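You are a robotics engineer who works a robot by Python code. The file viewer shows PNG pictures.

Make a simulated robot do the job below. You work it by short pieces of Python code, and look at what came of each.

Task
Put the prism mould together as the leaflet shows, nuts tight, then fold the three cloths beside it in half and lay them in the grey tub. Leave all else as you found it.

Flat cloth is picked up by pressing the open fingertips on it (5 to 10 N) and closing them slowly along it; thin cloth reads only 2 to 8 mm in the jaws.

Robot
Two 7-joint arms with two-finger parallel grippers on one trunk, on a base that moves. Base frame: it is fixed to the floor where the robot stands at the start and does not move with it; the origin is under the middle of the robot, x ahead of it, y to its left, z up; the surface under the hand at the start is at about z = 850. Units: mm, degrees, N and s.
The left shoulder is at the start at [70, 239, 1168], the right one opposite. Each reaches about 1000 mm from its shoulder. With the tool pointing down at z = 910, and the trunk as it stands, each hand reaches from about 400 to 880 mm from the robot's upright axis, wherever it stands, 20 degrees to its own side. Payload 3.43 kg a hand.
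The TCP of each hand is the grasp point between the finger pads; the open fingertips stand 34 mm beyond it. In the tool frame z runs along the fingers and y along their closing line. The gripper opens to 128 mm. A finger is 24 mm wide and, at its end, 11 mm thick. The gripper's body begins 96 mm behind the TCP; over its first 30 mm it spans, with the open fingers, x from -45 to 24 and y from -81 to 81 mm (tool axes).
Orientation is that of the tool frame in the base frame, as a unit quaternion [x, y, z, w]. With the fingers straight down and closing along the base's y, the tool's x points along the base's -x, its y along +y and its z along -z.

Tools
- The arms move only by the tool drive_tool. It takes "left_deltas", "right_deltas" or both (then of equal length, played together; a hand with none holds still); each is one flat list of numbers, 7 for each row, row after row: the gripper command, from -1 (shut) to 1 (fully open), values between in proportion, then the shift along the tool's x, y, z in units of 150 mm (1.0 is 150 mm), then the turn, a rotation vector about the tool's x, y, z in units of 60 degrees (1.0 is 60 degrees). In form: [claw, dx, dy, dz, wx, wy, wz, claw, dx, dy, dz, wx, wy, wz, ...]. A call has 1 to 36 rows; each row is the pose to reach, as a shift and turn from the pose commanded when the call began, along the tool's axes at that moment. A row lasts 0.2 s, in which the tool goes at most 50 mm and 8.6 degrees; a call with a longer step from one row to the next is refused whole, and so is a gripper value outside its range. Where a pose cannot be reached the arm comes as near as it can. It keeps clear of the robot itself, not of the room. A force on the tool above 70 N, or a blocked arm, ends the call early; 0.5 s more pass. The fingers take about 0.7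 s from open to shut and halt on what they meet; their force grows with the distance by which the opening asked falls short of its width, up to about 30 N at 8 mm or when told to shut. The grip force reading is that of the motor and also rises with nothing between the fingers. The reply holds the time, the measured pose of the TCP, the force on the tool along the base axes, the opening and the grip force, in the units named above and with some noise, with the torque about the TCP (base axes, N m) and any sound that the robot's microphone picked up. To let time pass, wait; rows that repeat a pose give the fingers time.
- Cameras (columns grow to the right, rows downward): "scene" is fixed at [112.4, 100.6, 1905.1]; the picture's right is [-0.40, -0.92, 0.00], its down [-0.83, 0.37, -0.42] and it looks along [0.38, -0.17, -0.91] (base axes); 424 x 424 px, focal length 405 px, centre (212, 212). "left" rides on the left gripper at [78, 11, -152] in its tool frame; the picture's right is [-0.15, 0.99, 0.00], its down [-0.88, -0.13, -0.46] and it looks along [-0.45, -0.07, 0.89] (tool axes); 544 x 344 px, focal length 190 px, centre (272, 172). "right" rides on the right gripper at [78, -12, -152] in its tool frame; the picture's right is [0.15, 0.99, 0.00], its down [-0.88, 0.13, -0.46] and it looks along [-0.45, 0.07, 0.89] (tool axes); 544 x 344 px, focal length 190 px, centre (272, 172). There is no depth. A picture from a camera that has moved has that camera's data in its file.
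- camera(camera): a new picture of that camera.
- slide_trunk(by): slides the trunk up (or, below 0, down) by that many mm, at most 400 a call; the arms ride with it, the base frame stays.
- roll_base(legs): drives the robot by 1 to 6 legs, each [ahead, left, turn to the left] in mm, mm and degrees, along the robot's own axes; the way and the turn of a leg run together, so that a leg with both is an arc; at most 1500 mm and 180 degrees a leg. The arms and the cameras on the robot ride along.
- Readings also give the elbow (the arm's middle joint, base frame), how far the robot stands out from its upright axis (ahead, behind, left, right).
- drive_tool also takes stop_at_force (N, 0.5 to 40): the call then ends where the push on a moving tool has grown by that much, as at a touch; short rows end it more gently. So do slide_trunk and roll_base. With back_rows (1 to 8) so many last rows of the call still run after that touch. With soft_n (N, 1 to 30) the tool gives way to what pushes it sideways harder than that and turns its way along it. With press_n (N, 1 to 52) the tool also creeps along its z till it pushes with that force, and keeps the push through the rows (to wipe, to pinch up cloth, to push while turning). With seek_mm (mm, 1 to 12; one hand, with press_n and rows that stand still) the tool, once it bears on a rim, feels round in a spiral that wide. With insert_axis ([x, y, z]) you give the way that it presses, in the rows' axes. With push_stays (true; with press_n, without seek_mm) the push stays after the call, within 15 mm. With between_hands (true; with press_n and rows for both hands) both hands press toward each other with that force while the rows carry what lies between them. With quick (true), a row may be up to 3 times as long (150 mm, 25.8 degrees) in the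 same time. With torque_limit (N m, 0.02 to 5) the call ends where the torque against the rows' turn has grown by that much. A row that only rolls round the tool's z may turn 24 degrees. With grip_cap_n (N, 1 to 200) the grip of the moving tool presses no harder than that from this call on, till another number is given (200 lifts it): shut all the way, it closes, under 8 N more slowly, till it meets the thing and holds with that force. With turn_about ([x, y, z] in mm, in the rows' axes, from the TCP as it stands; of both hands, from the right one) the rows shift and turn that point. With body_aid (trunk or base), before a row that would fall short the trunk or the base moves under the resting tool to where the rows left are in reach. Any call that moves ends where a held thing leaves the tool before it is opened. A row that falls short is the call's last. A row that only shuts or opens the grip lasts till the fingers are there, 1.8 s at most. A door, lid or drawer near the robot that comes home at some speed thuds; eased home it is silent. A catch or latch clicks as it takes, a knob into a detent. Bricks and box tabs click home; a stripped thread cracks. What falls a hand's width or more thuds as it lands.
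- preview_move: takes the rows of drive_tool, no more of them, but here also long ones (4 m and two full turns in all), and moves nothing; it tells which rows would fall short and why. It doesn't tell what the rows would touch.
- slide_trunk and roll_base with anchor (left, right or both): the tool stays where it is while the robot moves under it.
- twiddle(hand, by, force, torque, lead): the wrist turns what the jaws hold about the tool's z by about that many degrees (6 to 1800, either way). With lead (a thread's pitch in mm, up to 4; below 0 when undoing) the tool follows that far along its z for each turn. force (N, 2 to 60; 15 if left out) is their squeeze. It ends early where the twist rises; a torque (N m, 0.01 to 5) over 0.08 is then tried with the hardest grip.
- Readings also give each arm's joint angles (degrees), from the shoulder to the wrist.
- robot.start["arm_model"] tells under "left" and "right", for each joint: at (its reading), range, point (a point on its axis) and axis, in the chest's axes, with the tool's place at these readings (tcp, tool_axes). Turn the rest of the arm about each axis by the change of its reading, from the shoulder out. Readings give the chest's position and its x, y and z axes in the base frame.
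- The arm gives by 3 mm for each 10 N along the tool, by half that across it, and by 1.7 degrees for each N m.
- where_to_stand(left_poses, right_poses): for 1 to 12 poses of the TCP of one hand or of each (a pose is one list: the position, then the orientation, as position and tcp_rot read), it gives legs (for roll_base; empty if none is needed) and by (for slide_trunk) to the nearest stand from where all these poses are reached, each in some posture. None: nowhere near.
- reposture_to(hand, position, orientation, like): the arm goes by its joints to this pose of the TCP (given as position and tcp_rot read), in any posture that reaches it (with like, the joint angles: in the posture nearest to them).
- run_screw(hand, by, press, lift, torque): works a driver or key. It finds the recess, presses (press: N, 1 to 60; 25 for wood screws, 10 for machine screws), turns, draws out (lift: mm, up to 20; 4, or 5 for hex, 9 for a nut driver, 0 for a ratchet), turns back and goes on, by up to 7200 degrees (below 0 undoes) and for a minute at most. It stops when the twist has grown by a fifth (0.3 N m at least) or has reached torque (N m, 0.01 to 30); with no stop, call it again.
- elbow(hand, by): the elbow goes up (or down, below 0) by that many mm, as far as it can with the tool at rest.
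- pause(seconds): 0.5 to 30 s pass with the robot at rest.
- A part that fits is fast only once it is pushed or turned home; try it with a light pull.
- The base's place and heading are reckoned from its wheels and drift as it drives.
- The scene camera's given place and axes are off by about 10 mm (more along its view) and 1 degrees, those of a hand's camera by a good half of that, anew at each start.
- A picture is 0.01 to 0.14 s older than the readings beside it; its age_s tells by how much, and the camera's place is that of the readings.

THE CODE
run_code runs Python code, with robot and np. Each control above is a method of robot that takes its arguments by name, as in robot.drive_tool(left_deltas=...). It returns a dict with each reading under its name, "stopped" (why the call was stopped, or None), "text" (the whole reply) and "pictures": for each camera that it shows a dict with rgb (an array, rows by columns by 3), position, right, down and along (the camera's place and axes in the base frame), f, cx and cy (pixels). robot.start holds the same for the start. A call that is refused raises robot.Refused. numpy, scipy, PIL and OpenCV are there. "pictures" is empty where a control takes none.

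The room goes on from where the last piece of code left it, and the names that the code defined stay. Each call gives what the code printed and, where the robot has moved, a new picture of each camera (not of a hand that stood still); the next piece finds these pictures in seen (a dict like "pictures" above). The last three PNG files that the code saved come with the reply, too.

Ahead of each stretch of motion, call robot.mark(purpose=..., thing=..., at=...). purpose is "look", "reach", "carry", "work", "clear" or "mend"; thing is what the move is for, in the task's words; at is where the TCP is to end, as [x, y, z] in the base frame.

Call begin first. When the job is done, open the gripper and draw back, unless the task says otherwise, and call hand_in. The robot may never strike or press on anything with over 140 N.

Request:
begin()

```text
The code runs in /workdir/runs/start0.
clock: 0.0
left_position: [575.0, 199.9, 1102.9]
left_tcp_rot: [0.0, 1.0, 0.0, -0.001]
left_force: [0.0, 0.0, 0.0]
left_ft_torque: [0.0, 0.0, 0.0]
left_grip_width: 128.0
left_grip_force: 0.1
left_joint angles: [111.5, 39.6, -93.3, 103.3, -71.6, 96.2, -115.7]
left_elbow: [397.0, 487.0, 1295.0]
right_position: [472.5, -223.3, 1069.2]
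right_tcp_rot: [0.001, 1.0, 0.0, -0.001]
right_force: [0.0, 0.0, 0.0]
right_ft_torque: [0.0, 0.0, 0.0]
right_grip_width: 128.0
right_grip_force: 0.0
right_joint angles: [106.8, 48.9, -86.8, 124.5, -71.9, 96.6, -103.0]
right_elbow: [362.0, -541.0, 1258.0]
trunk travel left (down, up): [-648.0, 292.0]
robot x, y, heading: [0.6, -1.6, 0.0]
stands out: [630.0, 300.0, 560.0, 610.0]
chest position: [4.7, -0.2, 1167.6]
chest axes: [[1.0, 0.0, -0.004], [0.0, 1.0, 0.0002], [0.004, -0.0002, 1.0]]
at 0 s; pictures: scene, right, left
```

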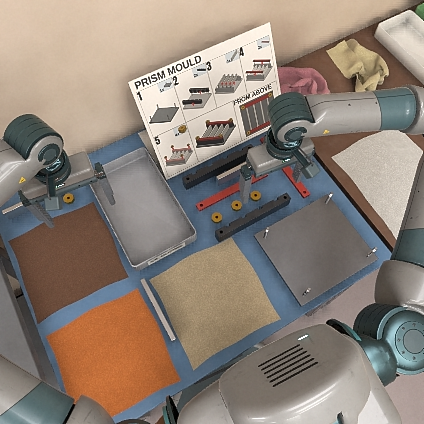

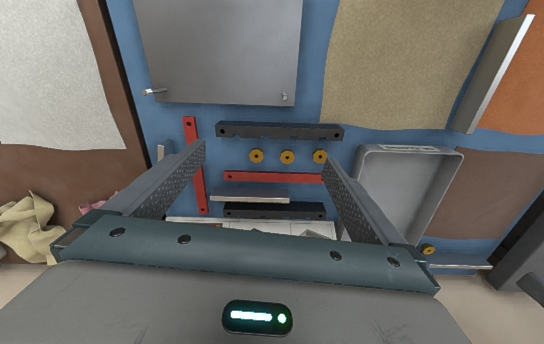

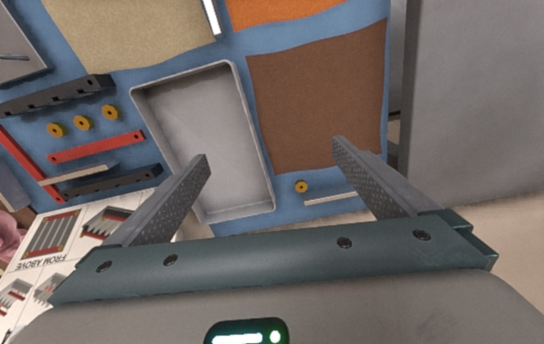

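```python
from PIL import Image
import cv2, json
S=robot.start
print(S.keys())
for k,p in S['pictures'].items():
    print(k,{a:(np.round(b,4).tolist() if a!='rgb' else b.shape) for a,b in p.items()})
print(S['arm_model'])
def save(img,name,box=None,z=3):
    im=Image.fromarray(img)
    if box: im=im.crop(box)
    im=im.resize((int(im.width*z),int(im.height*z)),Image.LANCZOS); im.save(name)
save(S['pictures']['scene']['rgb'],'a.png',(120,15,300,185),7)
save(S['pictures']['scene']['rgb'],'b.png',None,3)
save(S['pictures']['right']['rgb'],'c.png',None,3)
```

```text
dict_keys(['stopped', 'text', 'clock', 'left_position', 'left_tcp_rot', 'left_force', 'left_ft_torque', 'left_grip_width', 'left_grip_force', 'left_joint angles', 'left_elbow', 'right_position', 'right_tcp_rot', 'right_force', 'right_ft_torque', 'right_grip_width', 'right_grip_force', 'right_joint angles', 'right_elbow', 'trunk travel left (down, up)', 'robot x, y, heading', 'stands out', 'chest position', 'chest axes', 'pictures', 'arm_model'])
scene {'position': [112.4, 100.6, 1905.1], 'right': [-0.4027, -0.9153, 0.0], 'down': [-0.8311, 0.3657, -0.419], 'along': [0.3835, -0.1687, -0.908], 'f': 404.8, 'cx': 212.0, 'cy': 212.0, 'age_s': 0.096, 'rgb': (424, 424, 3)}
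right {'position': [394.4, -235.0, 1221.7], 'right': [-0.146, 0.9893, 0.0017], 'down': [0.8814, 0.1293, 0.4545], 'along': [0.4493, 0.0679, -0.8908], 'f': 190.1, 'cx': 272.0, 'cy': 172.0, 'age_s': 0.094, 'rgb': (344, 544, 3)}
left {'position': [498.3, 212.4, 1254.7], 'right': [0.1448, 0.9894, 0.0005], 'down': [0.8813, -0.1292, 0.4546], 'along': [0.4499, -0.0653, -0.8907], 'f': 190.1, 'cx': 272.0, 'cy': 172.0, 'age_s': 0.071, 'rgb': (344, 544, 3)}
{'left': {'at': [111.46, 39.56, -93.33, 103.32, -71.64, 96.17, -115.68], 'range': [[-66.0, 170.0], [-23.0, 147.0], [-147.0, 147.0], [2.0, 144.0], [-164.0, 164.0], [-115.0, 115.0], [-172.0, 172.0]], 'point': [[65.3, 163.5, 0.6], [65.3, 239.7, 0.6], [157.4, 321.5, 37.2], [392.2, 487.4, 128.5], [466.0, 405.4, 150.8], [564.5, 200.4, 176.2], [564.9, 200.4, 121.2]], 'axis': [[0.0, -1.0, 0.0002], [-0.3696, 0.0002, 0.9292], [-0.7164, -0.637, -0.2848], [0.3346, 0.0446, -0.9413], [-0.4307, 0.8957, -0.1107], [0.9009, 0.434, 0.0061], [-0.007, 0.0003, 1.0]], 'slides': [False, False, False, False, False, False, False], 'tcp': [566.2, 200.3, -59.8], 'tool_axes': [[-1.0, -0.0007, -0.007], [-0.0007, 1.0, -0.0003], [0.007, -0.0003, -1.0]]}, 'right': {'at': [106.81, 48.92, -86.76, 124.52, -71.91, 96.6, -102.95], 'range': [[-66.0, 170.0], [-23.0, 147.0], [-147.0, 147.0], [2.0, 144.0], [-164.0, 164.0], [-115.0, 115.0], [-172.0, 172.0]], 'point': [[65.3, -163.1, 0.7], [65.3, -239.2, 0.7], [146.1, -336.1, 25.4], [357.4, -540.7, 92.2], [411.4, -444.6, 115.0], [462.4, -223.1, 141.8], [462.8, -223.0, 86.8]], 'axis': [[0.0, -1.0, 0.0002], [0.293, -0.0002, -0.9561], [0.6283, -0.7537, 0.1927], [-0.3332, -0.0369, 0.9421], [0.2231, 0.9678, 0.1168], [-0.9743, 0.2253, -0.0062], [0.0065, 0.0005, -1.0]], 'slides': [False, False, False, False, False, False, False],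 'tcp': [464.0, -222.9, -94.2], 'tool_axes': [[-1.0, 0.0012, -0.0065], [0.0012, 1.0, 0.0005], [0.0065, 0.0005, -1.0]]}}
at 0 s; pictures: a.png, b.png, c.png
```

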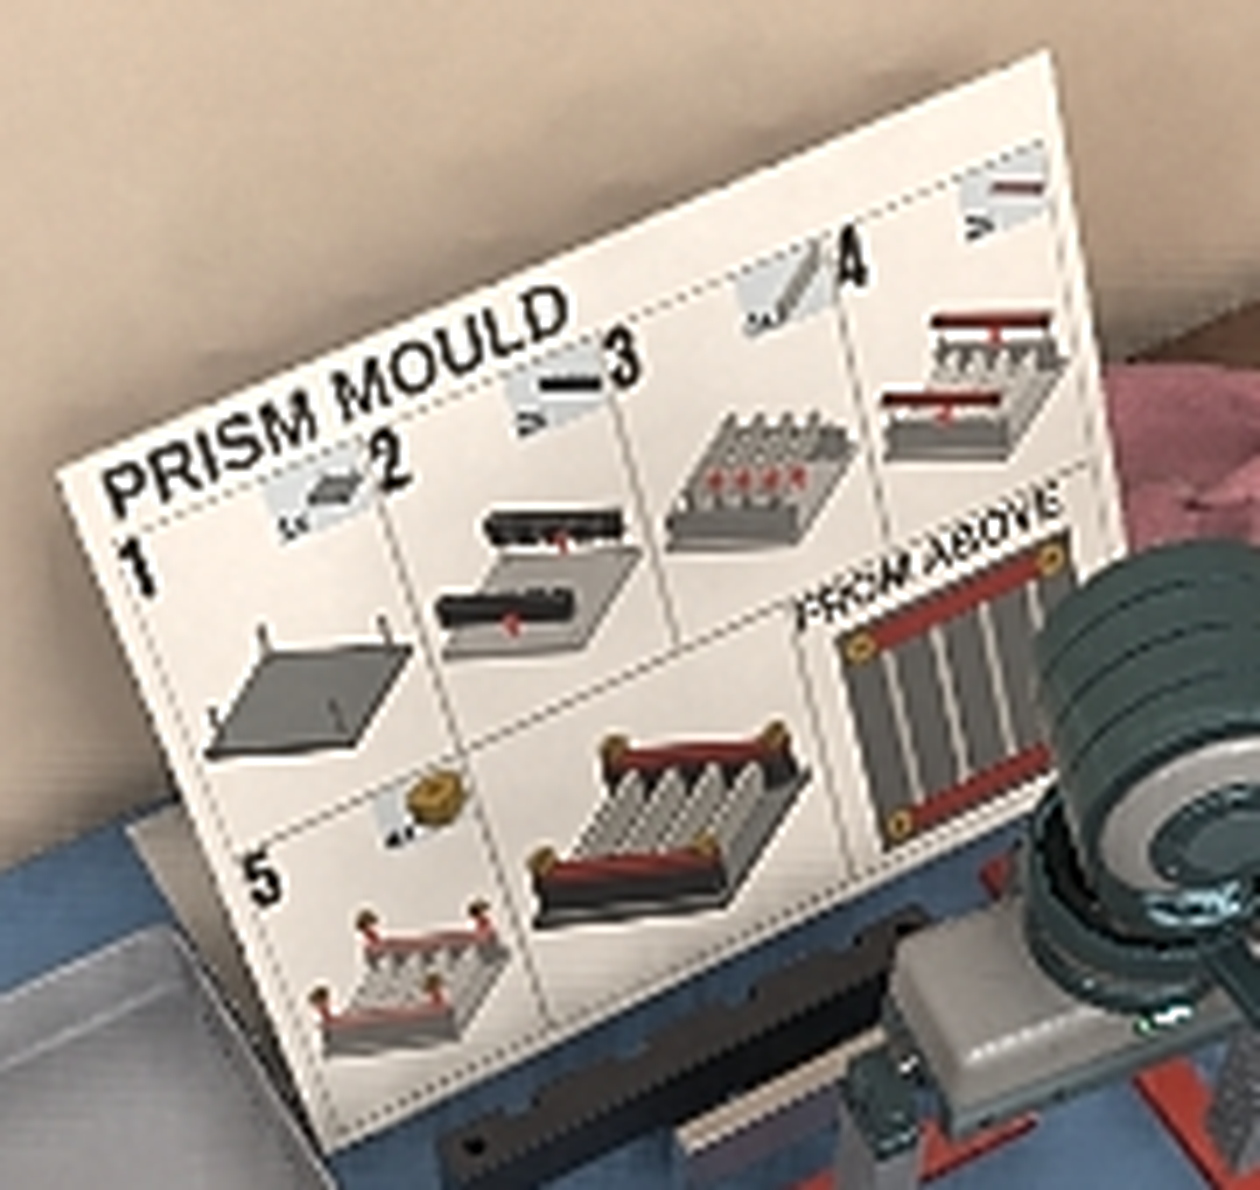

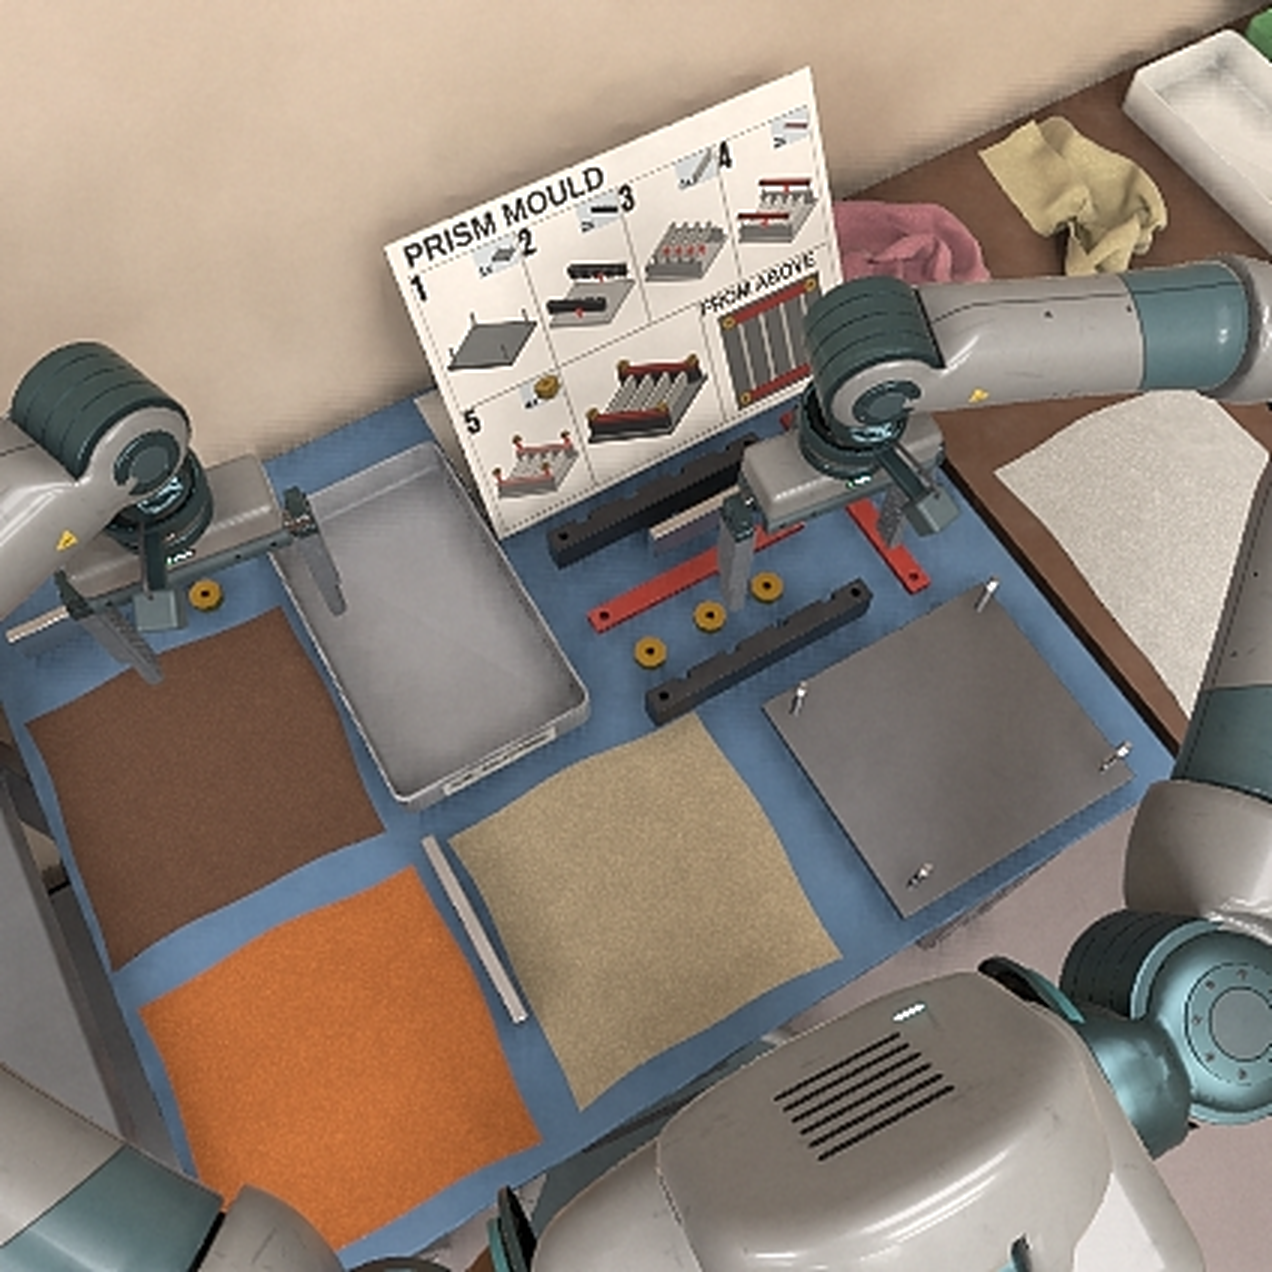

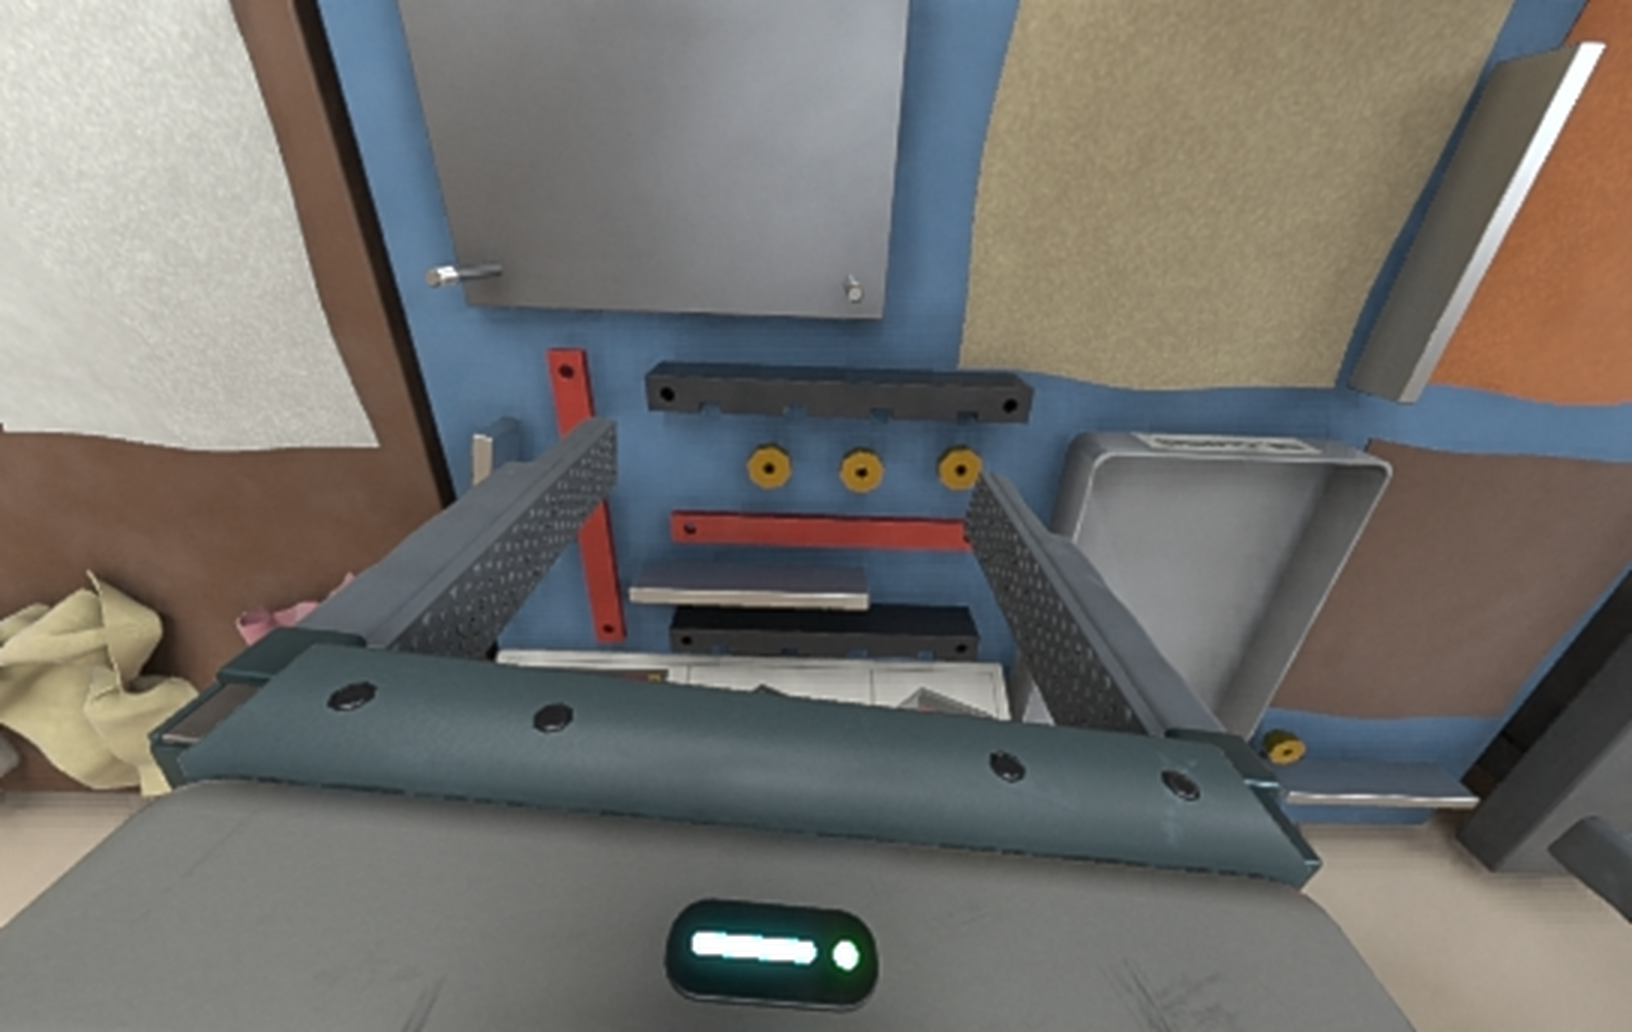

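```python
from scipy.spatial.transform import Rotation as Rot
def A(x): return np.array(x,float)
def ray(p,u,v):
    d=A(p['along'])+A(p['right'])*(u-p['cx'])/p['f']+A(p['down'])*(v-p['cy'])/p['f']
    return A(p['position']),d/np.linalg.norm(d)
def bp(p,u,v,z):
    o,d=ray(p,u,v); return o+d*(z-o[2])/d[2]
def proj(p,X):
    X=A(X)-A(p['position'])
    w=X@A(p['along'])
    return np.stack([p['cx']+p['f']*(X@A(p['right']))/w,p['cy']+p['f']*(X@A(p['down']))/w],-1)
def tri(obs):
    M=np.zeros((3,3));b=np.zeros(3)
    for p,u,v in obs:
        o,d=ray(p,u,v);P=np.eye(3)-np.outer(d,d);M+=P;b+=P@o
    X=np.linalg.solve(M,b)
    return X,[np.round(proj(p,X)-A([u,v]),1) for p,u,v in obs]
def ortho(p,z,xr,yr,s=1.0,grid=50,name=None):
    # picture up = +x, picture left = +y
    xs=np.arange(xr[1],xr[0],-1/s); ys=np.arange(yr[1],yr[0],-1/s)
    Y,X=np.meshgrid(ys,xs)
    uv=proj(p,np.stack([X,Y,np.full_like(X,z)],-1)).astype(np.float32)
    im=cv2.remap(p['rgb'],uv[...,0]-0.5,uv[...,1]-0.5,cv2.INTER_CUBIC)
    im=np.ascontiguousarray(im)
    if grid:
        ov=im.copy()
        for x in range(int(np.ceil(xr[0]/grid))*grid,int(xr[1])+1,grid):
            r=int(round((xr[1]-x)*s)); cv2.line(ov,(0,r),(im.shape[1],r),(0,255,0),1)
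        for y in range(int(np.ceil(yr[0]/grid))*grid,int(yr[1])+1,grid):
            c=int(round((yr[1]-y)*s)); cv2.line(ov,(c,0),(c,im.shape[0]),(0,255,0),1)
        im=cv2.addWeighted(im,0.7,ov,0.3,0)
        for x in range(int(np.ceil(xr[0]/grid))*grid,int(xr[1])+1,grid):
            r=int(round((xr[1]-x)*s)); cv2.putText(im,str(x),(2,r-2),0,0.45,(255,255,0),1)
        for y in range(int(np.ceil(yr[0]/grid))*grid,int(yr[1])+1,grid):
            c=int(round((yr[1]-y)*s)); cv2.putText(im,str(y),(c+2,12),0,0.45,(255,255,0),1)
    if name: Image.fromarray(im).save(name)
    return im
def cam(name,n=6):
    ps=[robot.camera(camera=name)['pictures'][name] for i in range(n)]
    p=dict(ps[-1]); p['rgb']=np.round(np.mean([q['rgb'] for q in ps],0)).astype(np.uint8); return p
P0={k:cam(k) for k in ['scene','left','right']}
for k in P0: print(k,P0[k]['position'])
ortho(P0['scene'],850,(100,900),(-600,550),1.3,name='a.png')
ortho(P0['right'],850,(100,900),(-600,550),1.3,name='b.png')
ortho(P0['left'],850,(100,900),(-600,550),1.3,name='c.png');
```

```text
scene [ 112.4  100.6 1905.1]
left [ 498.3  212.4 1254.7]
right [ 394.4 -235.  1221.7]
at 0 s; pictures: a.png, b.png, c.png
```

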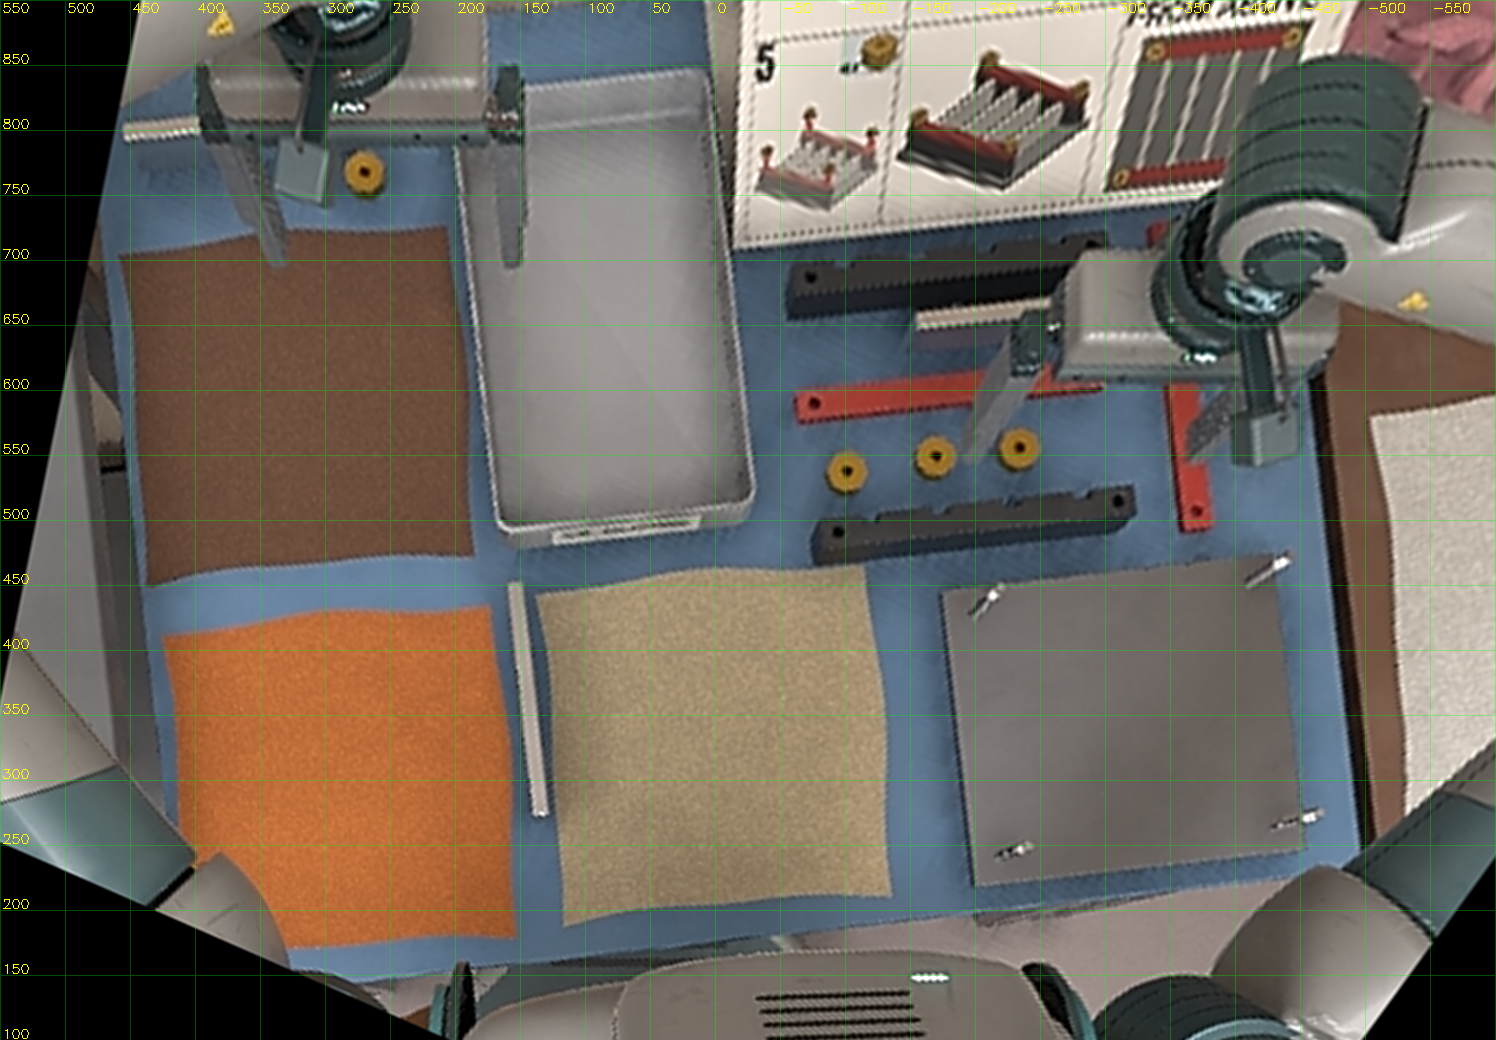

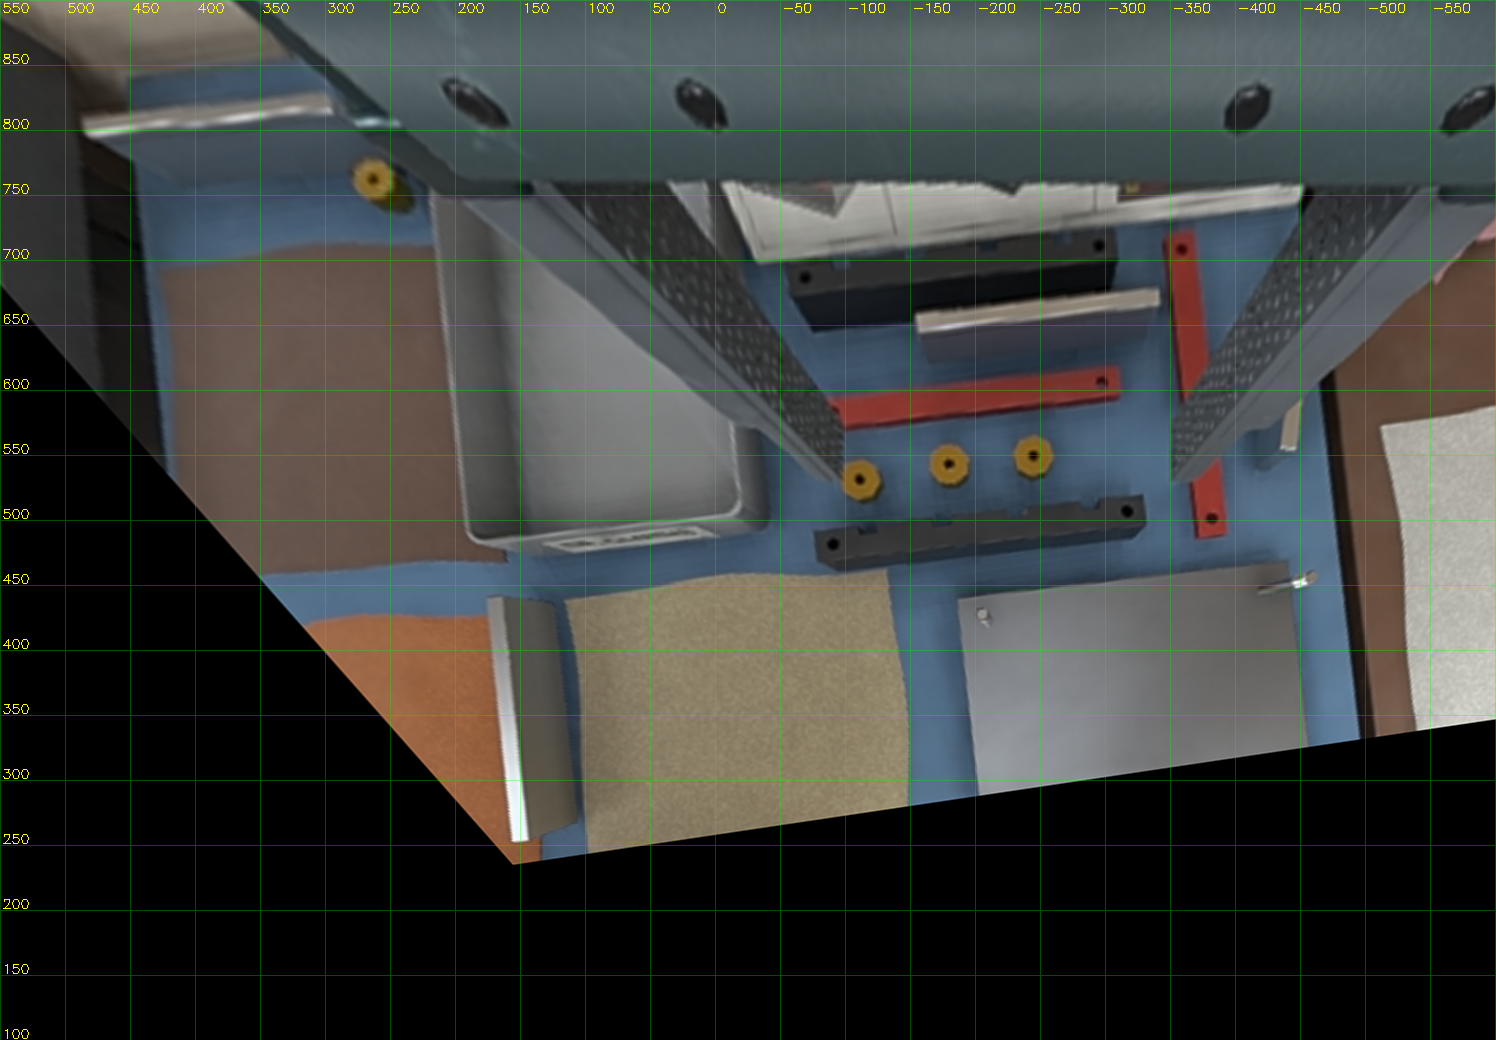

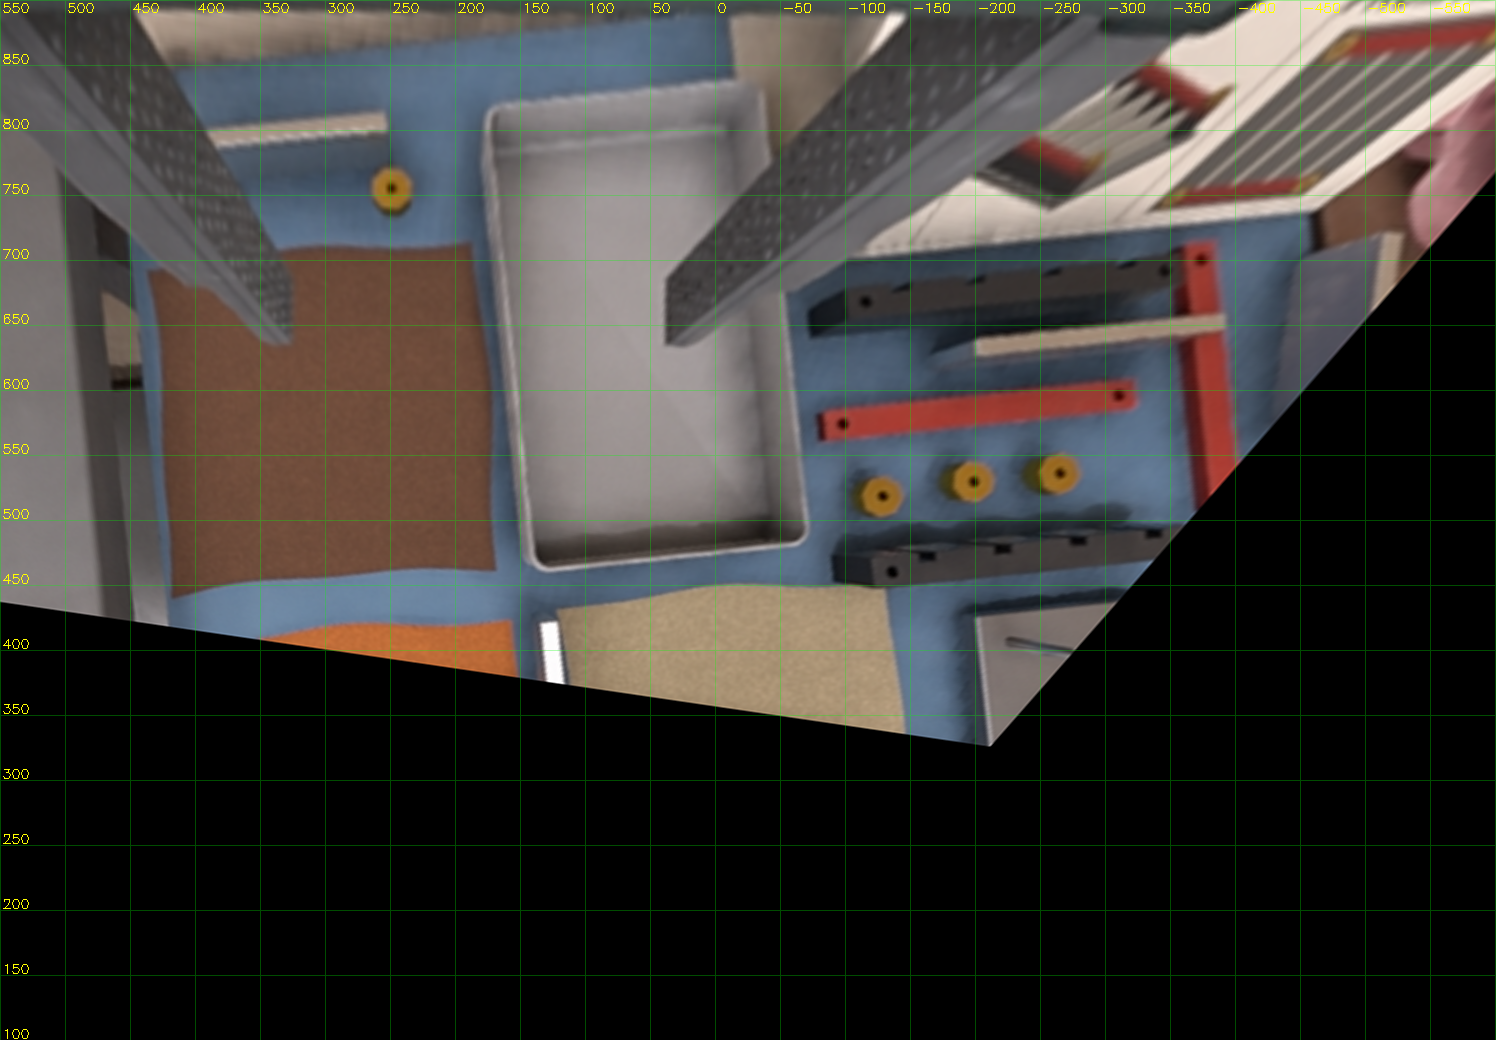

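```python
P0['scene']=cam('scene',16)
im=P0['scene']['rgb']
src=np.float32([[128.3,82],[269.7,22],[287,137],[167,179.5]])
dst=np.float32([[0,0],[1500,0],[1500,1000],[0,1000]])
H=cv2.getPerspectiveTransform(src-0.5,dst)
Image.fromarray(cv2.warpPerspective(im,H,(1500,1000),flags=cv2.INTER_LANCZOS4)).save('a.png')
save(P0['right']['rgb'],'b.png',(130,70,360,230),7)
save(P0['left']['rgb'],'c.png',(0,40,200,320),5)
```

```text
at 0 s; pictures: a.png, b.png, c.png
```

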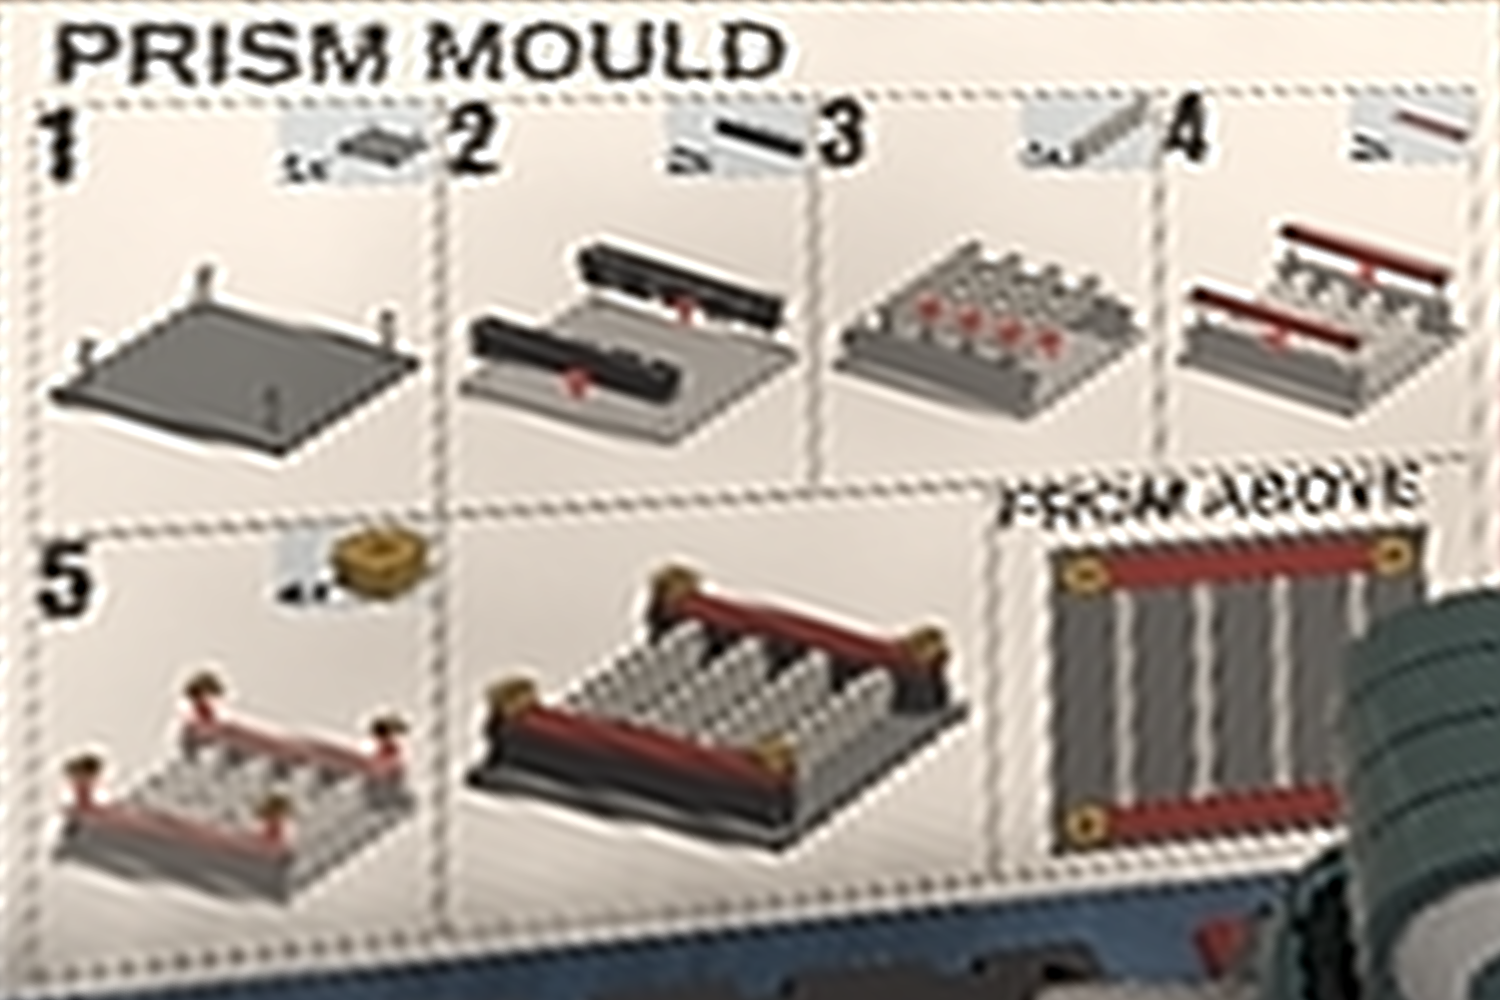

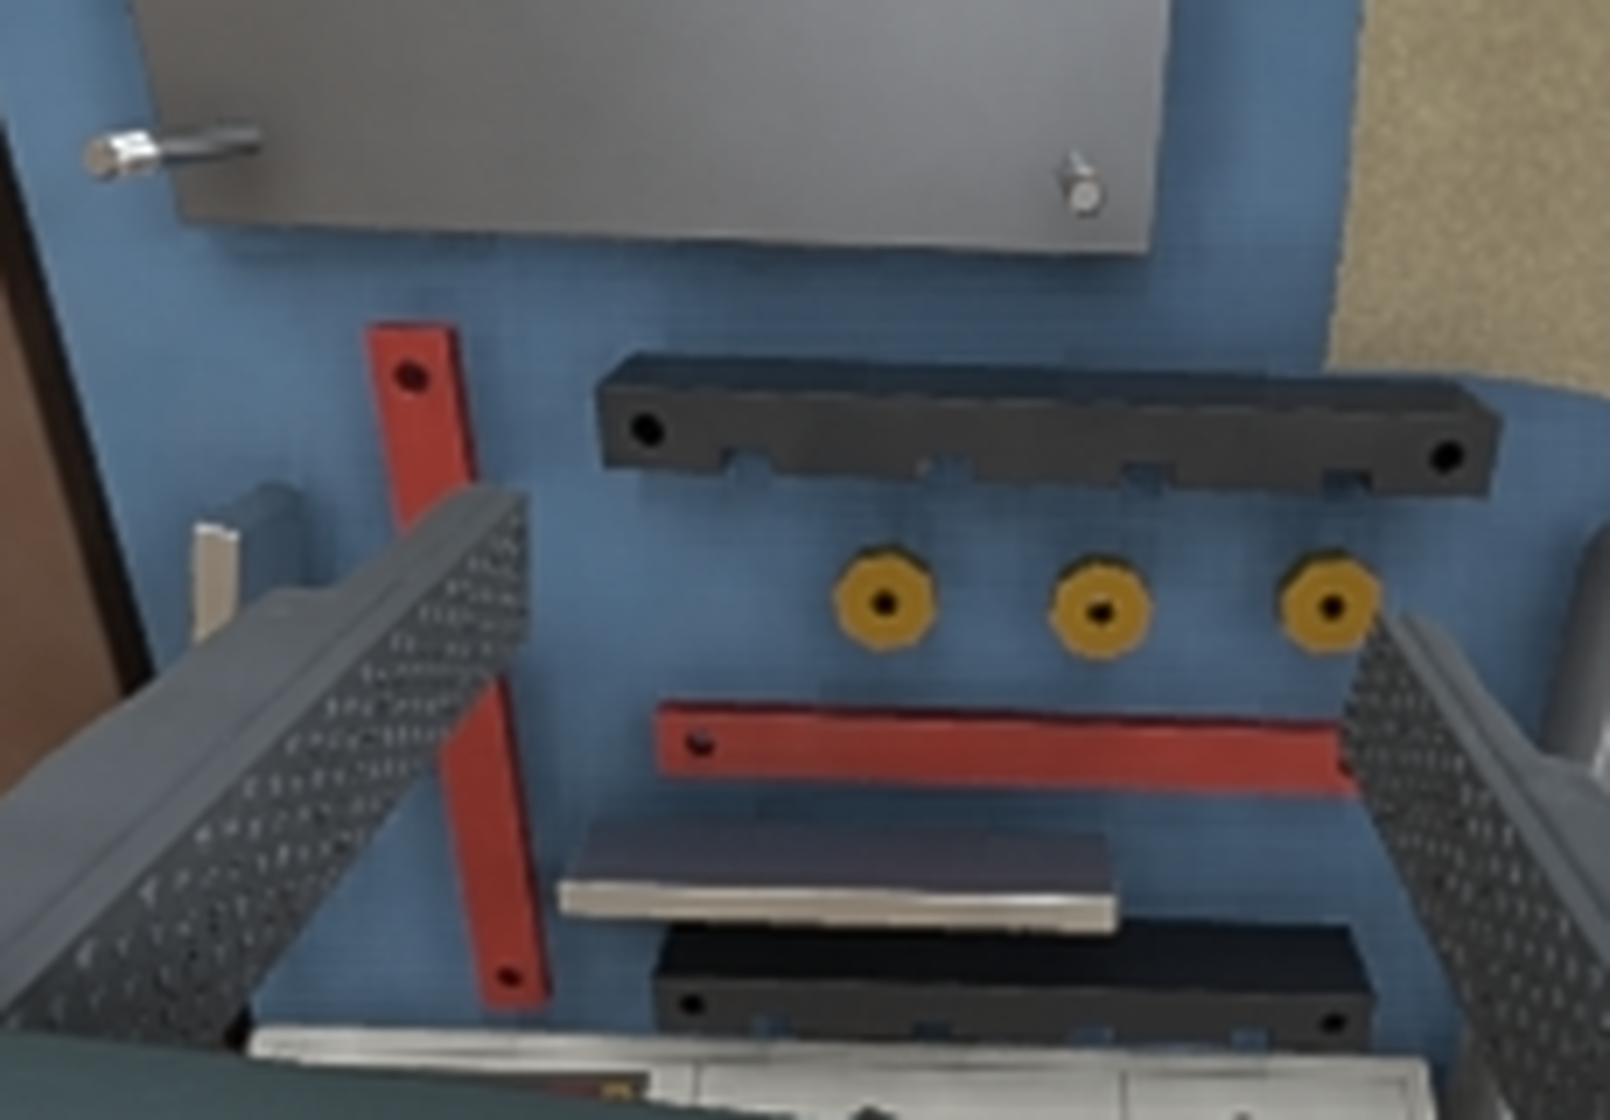

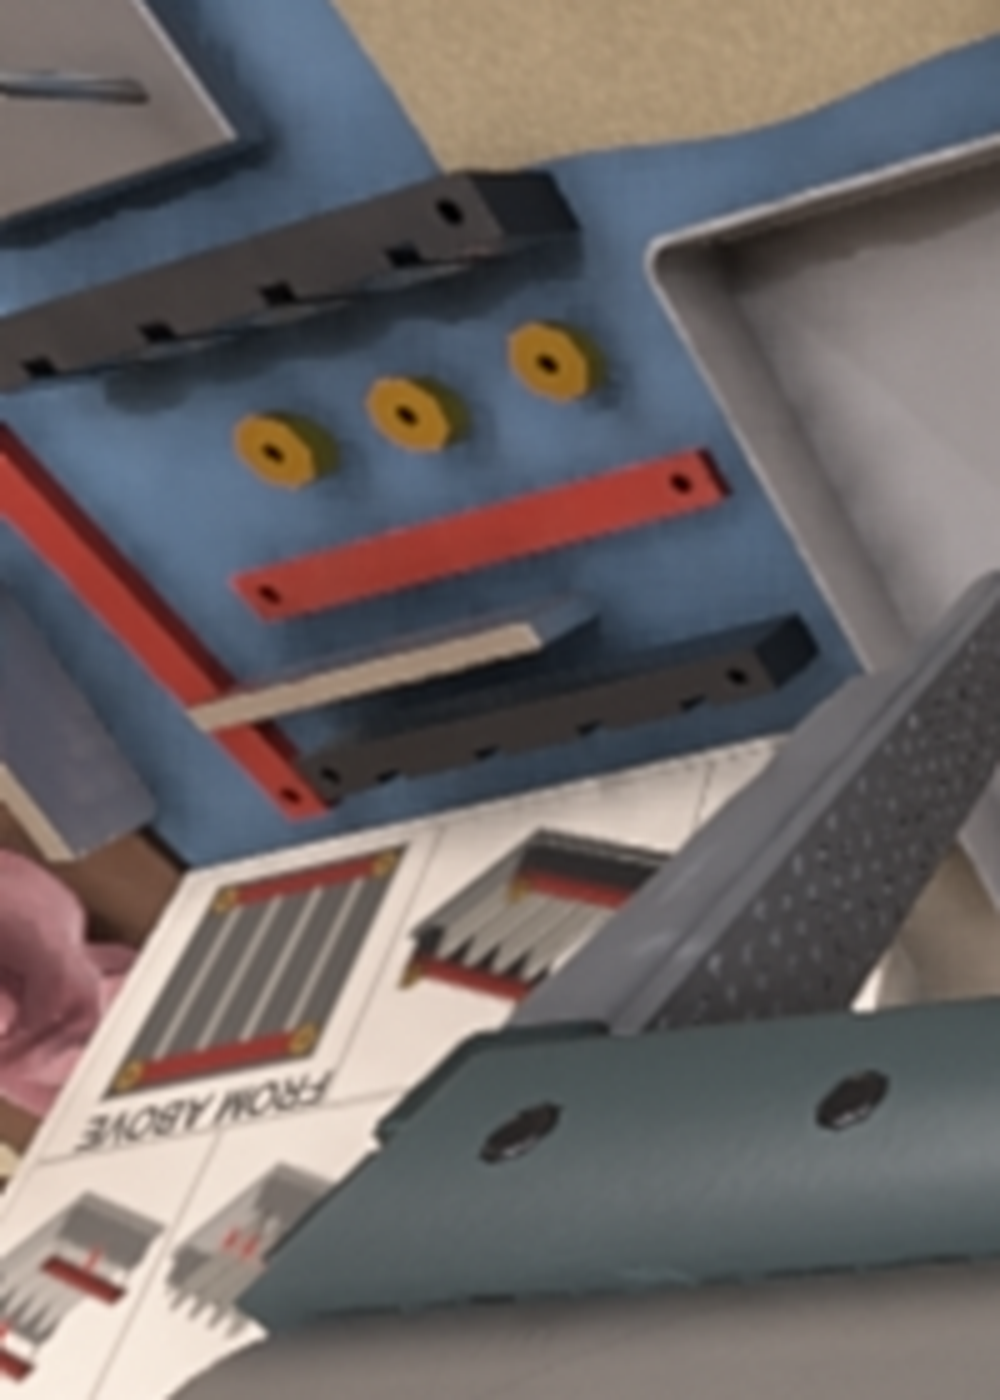

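```python
from scipy.optimize import least_squares
def blob(p,u,v,r=3.5,dark=True,ch=None):
    g=p['rgb'].astype(float)
    g=g.sum(2) if ch is None else g[...,ch]
    if not dark: g=-g
    for it in range(4):
        R_=int(r)+3
        i0,j0=int(v)-R_,int(u)-R_
        w=g[max(i0,0):i0+2*R_+1,max(j0,0):j0+2*R_+1]
        I,J=np.mgrid[max(i0,0):max(i0,0)+w.shape[0],max(j0,0):max(j0,0)+w.shape[1]]
        d=np.hypot(I+.5-v,J+.5-u)
        bg=np.median(w[(d>r-0.7)&(d<r+0.8)])
        mn=w[d<r].min()
        ww=np.clip((bg-w)/(bg-mn)-0.2,0,0.6)*(d<r)
        u,v=((J+.5)*ww).sum()/ww.sum(),((I+.5)*ww).sum()/ww.sum()
    return u,v
PIC={'s0':('scene',P0['scene']),'r0':('right',P0['right']),'l0':('left',P0['left'])}
OBS=[]
def add(pic,name,u,v,r=None,sig=0.3,**k):
    global OBS
    if r:
        u2,v2=blob(PIC[pic][1],u,v,r,**k)
        if np.hypot(u2-u,v2-v)>1.5: print('moved',pic,name,u,v,u2,v2)
        u,v=u2,v2
    OBS=[o for o in OBS if not(o[0]==pic and o[1]==name)]
    OBS.append((pic,name,u,v,sig))
for n,u,v in [('B1a',222.4,131.3),('B1b',336.7,135),('N3',256.4,156),('N2',287.3,157.3),('N1',320.3,156.6),('S1a',230,176.1),('S2n',188.7,123.7),('S2f',202.7,209.4),('B2a',228.9,213.3),('B2b',320.4,216)]: add('r0',n,u,v,3.2)
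add('r0','N4',429,249.7,2.2,0.5)
add('r0','cFL',294.1,106.1,sig=.5);add('r0','cFR',156.1,101.3,sig=.7)
add('r0','tFR',144.3,92.4,sig=.5);add('r0','tFL',285,98,sig=.5)
add('r0','tanFR',961/3,366/3,sig=1);add('r0','tanFL',1335/3,386/3,sig=1);add('r0','brNR',1370/3,438/3,sig=1)
for n,u,v in [('B1b',90,82.2),('N1',109.4,112.4),('N2',81.2,122.8),('N3',54.6,130.4),('S1b',136.2,136.8),('S1a',53.8,158.8),('S2f',58,199),('B2a',65.8,195),('B2b',147.4,175.4),('N4',301,186)]: add('l0',n,u,v,3.2)
add('l0','cFL',47.6,67.8,sig=.5)
for n,u,v in [('B1a',856,593),('B1b',664,695),('B2b',563,537),('S1b',604,615),('S2n',914,577),('N1',650,651),('N2',709,615),('N3',767,586),('N4',204,594)]: add('s0',n,u/3,v/3,2.5,0.4)
add('s0','cFL',763/3,707/3,sig=.7);add('s0','tanFL',450/3,836/3,sig=1);add('s0','brNR',384/3,832/3,sig=1);add('s0','brFR',281/3,606/3,sig=1);add('s0','brNL',115/3,971/3,sig=1);add('s0','orFR',414/3,866/3,sig=1)
save(P0['left']['rgb'],'a.png',None,3)
save(P0['scene']['rgb'],'b.png',(240,180,400,320),9)
def qd(yaw):
    return (Rot.from_euler('z',yaw,degrees=True)*Rot.from_quat([0,1,0,0])).as_quat()
for pos,yaw in [((240,-225,910),5.5),((240,-225,910),-84.5),((250,-335,910),-84.5),((250,-335,910),95.5),((260,-440,910),-84.5),((680,-185,900),-84.5),((490,-200,900),-84.5),((490,-200,900),95.5),((775,340,900),-84.5),((350,125,900),5.5)]:
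    r=robot.where_to_stand(right_poses=[list(pos)+list(qd(yaw))]); print(pos,yaw,r['text'])
```

```text
(240, -225, 910) 5.5 legs: [[-150.0, 0.0, 0.0]]
by: 0.0
(240, -225, 910) -84.5 legs: [[-150.0, 0.0, 0.0]]
by: 0.0
(250, -335, 910) -84.5 legs: [[-150.0, 0.0, 0.0]]
by: 0.0
(250, -335, 910) 95.5 legs: [[-150.0, 0.0, 0.0]]
by: 0.0
(260, -440, 910) -84.5 legs: [[-75.0, 0.0, 0.0]]
by: 0.0
(680, -185, 900) -84.5 legs: []
by: 0.0
(490, -200, 900) -84.5 legs: []
by: 0.0
(490, -200, 900) 95.5 legs: []
by: 0.0
(775, 340, 900) -84.5 legs: [[75.0, 0.0, 0.0], [0.0, 0.0, 60.0]]
by: 0.0
(350, 125, 900) 5.5 legs: []
by: 0.0
at 0 s; pictures: scene, a.png, b.png
```

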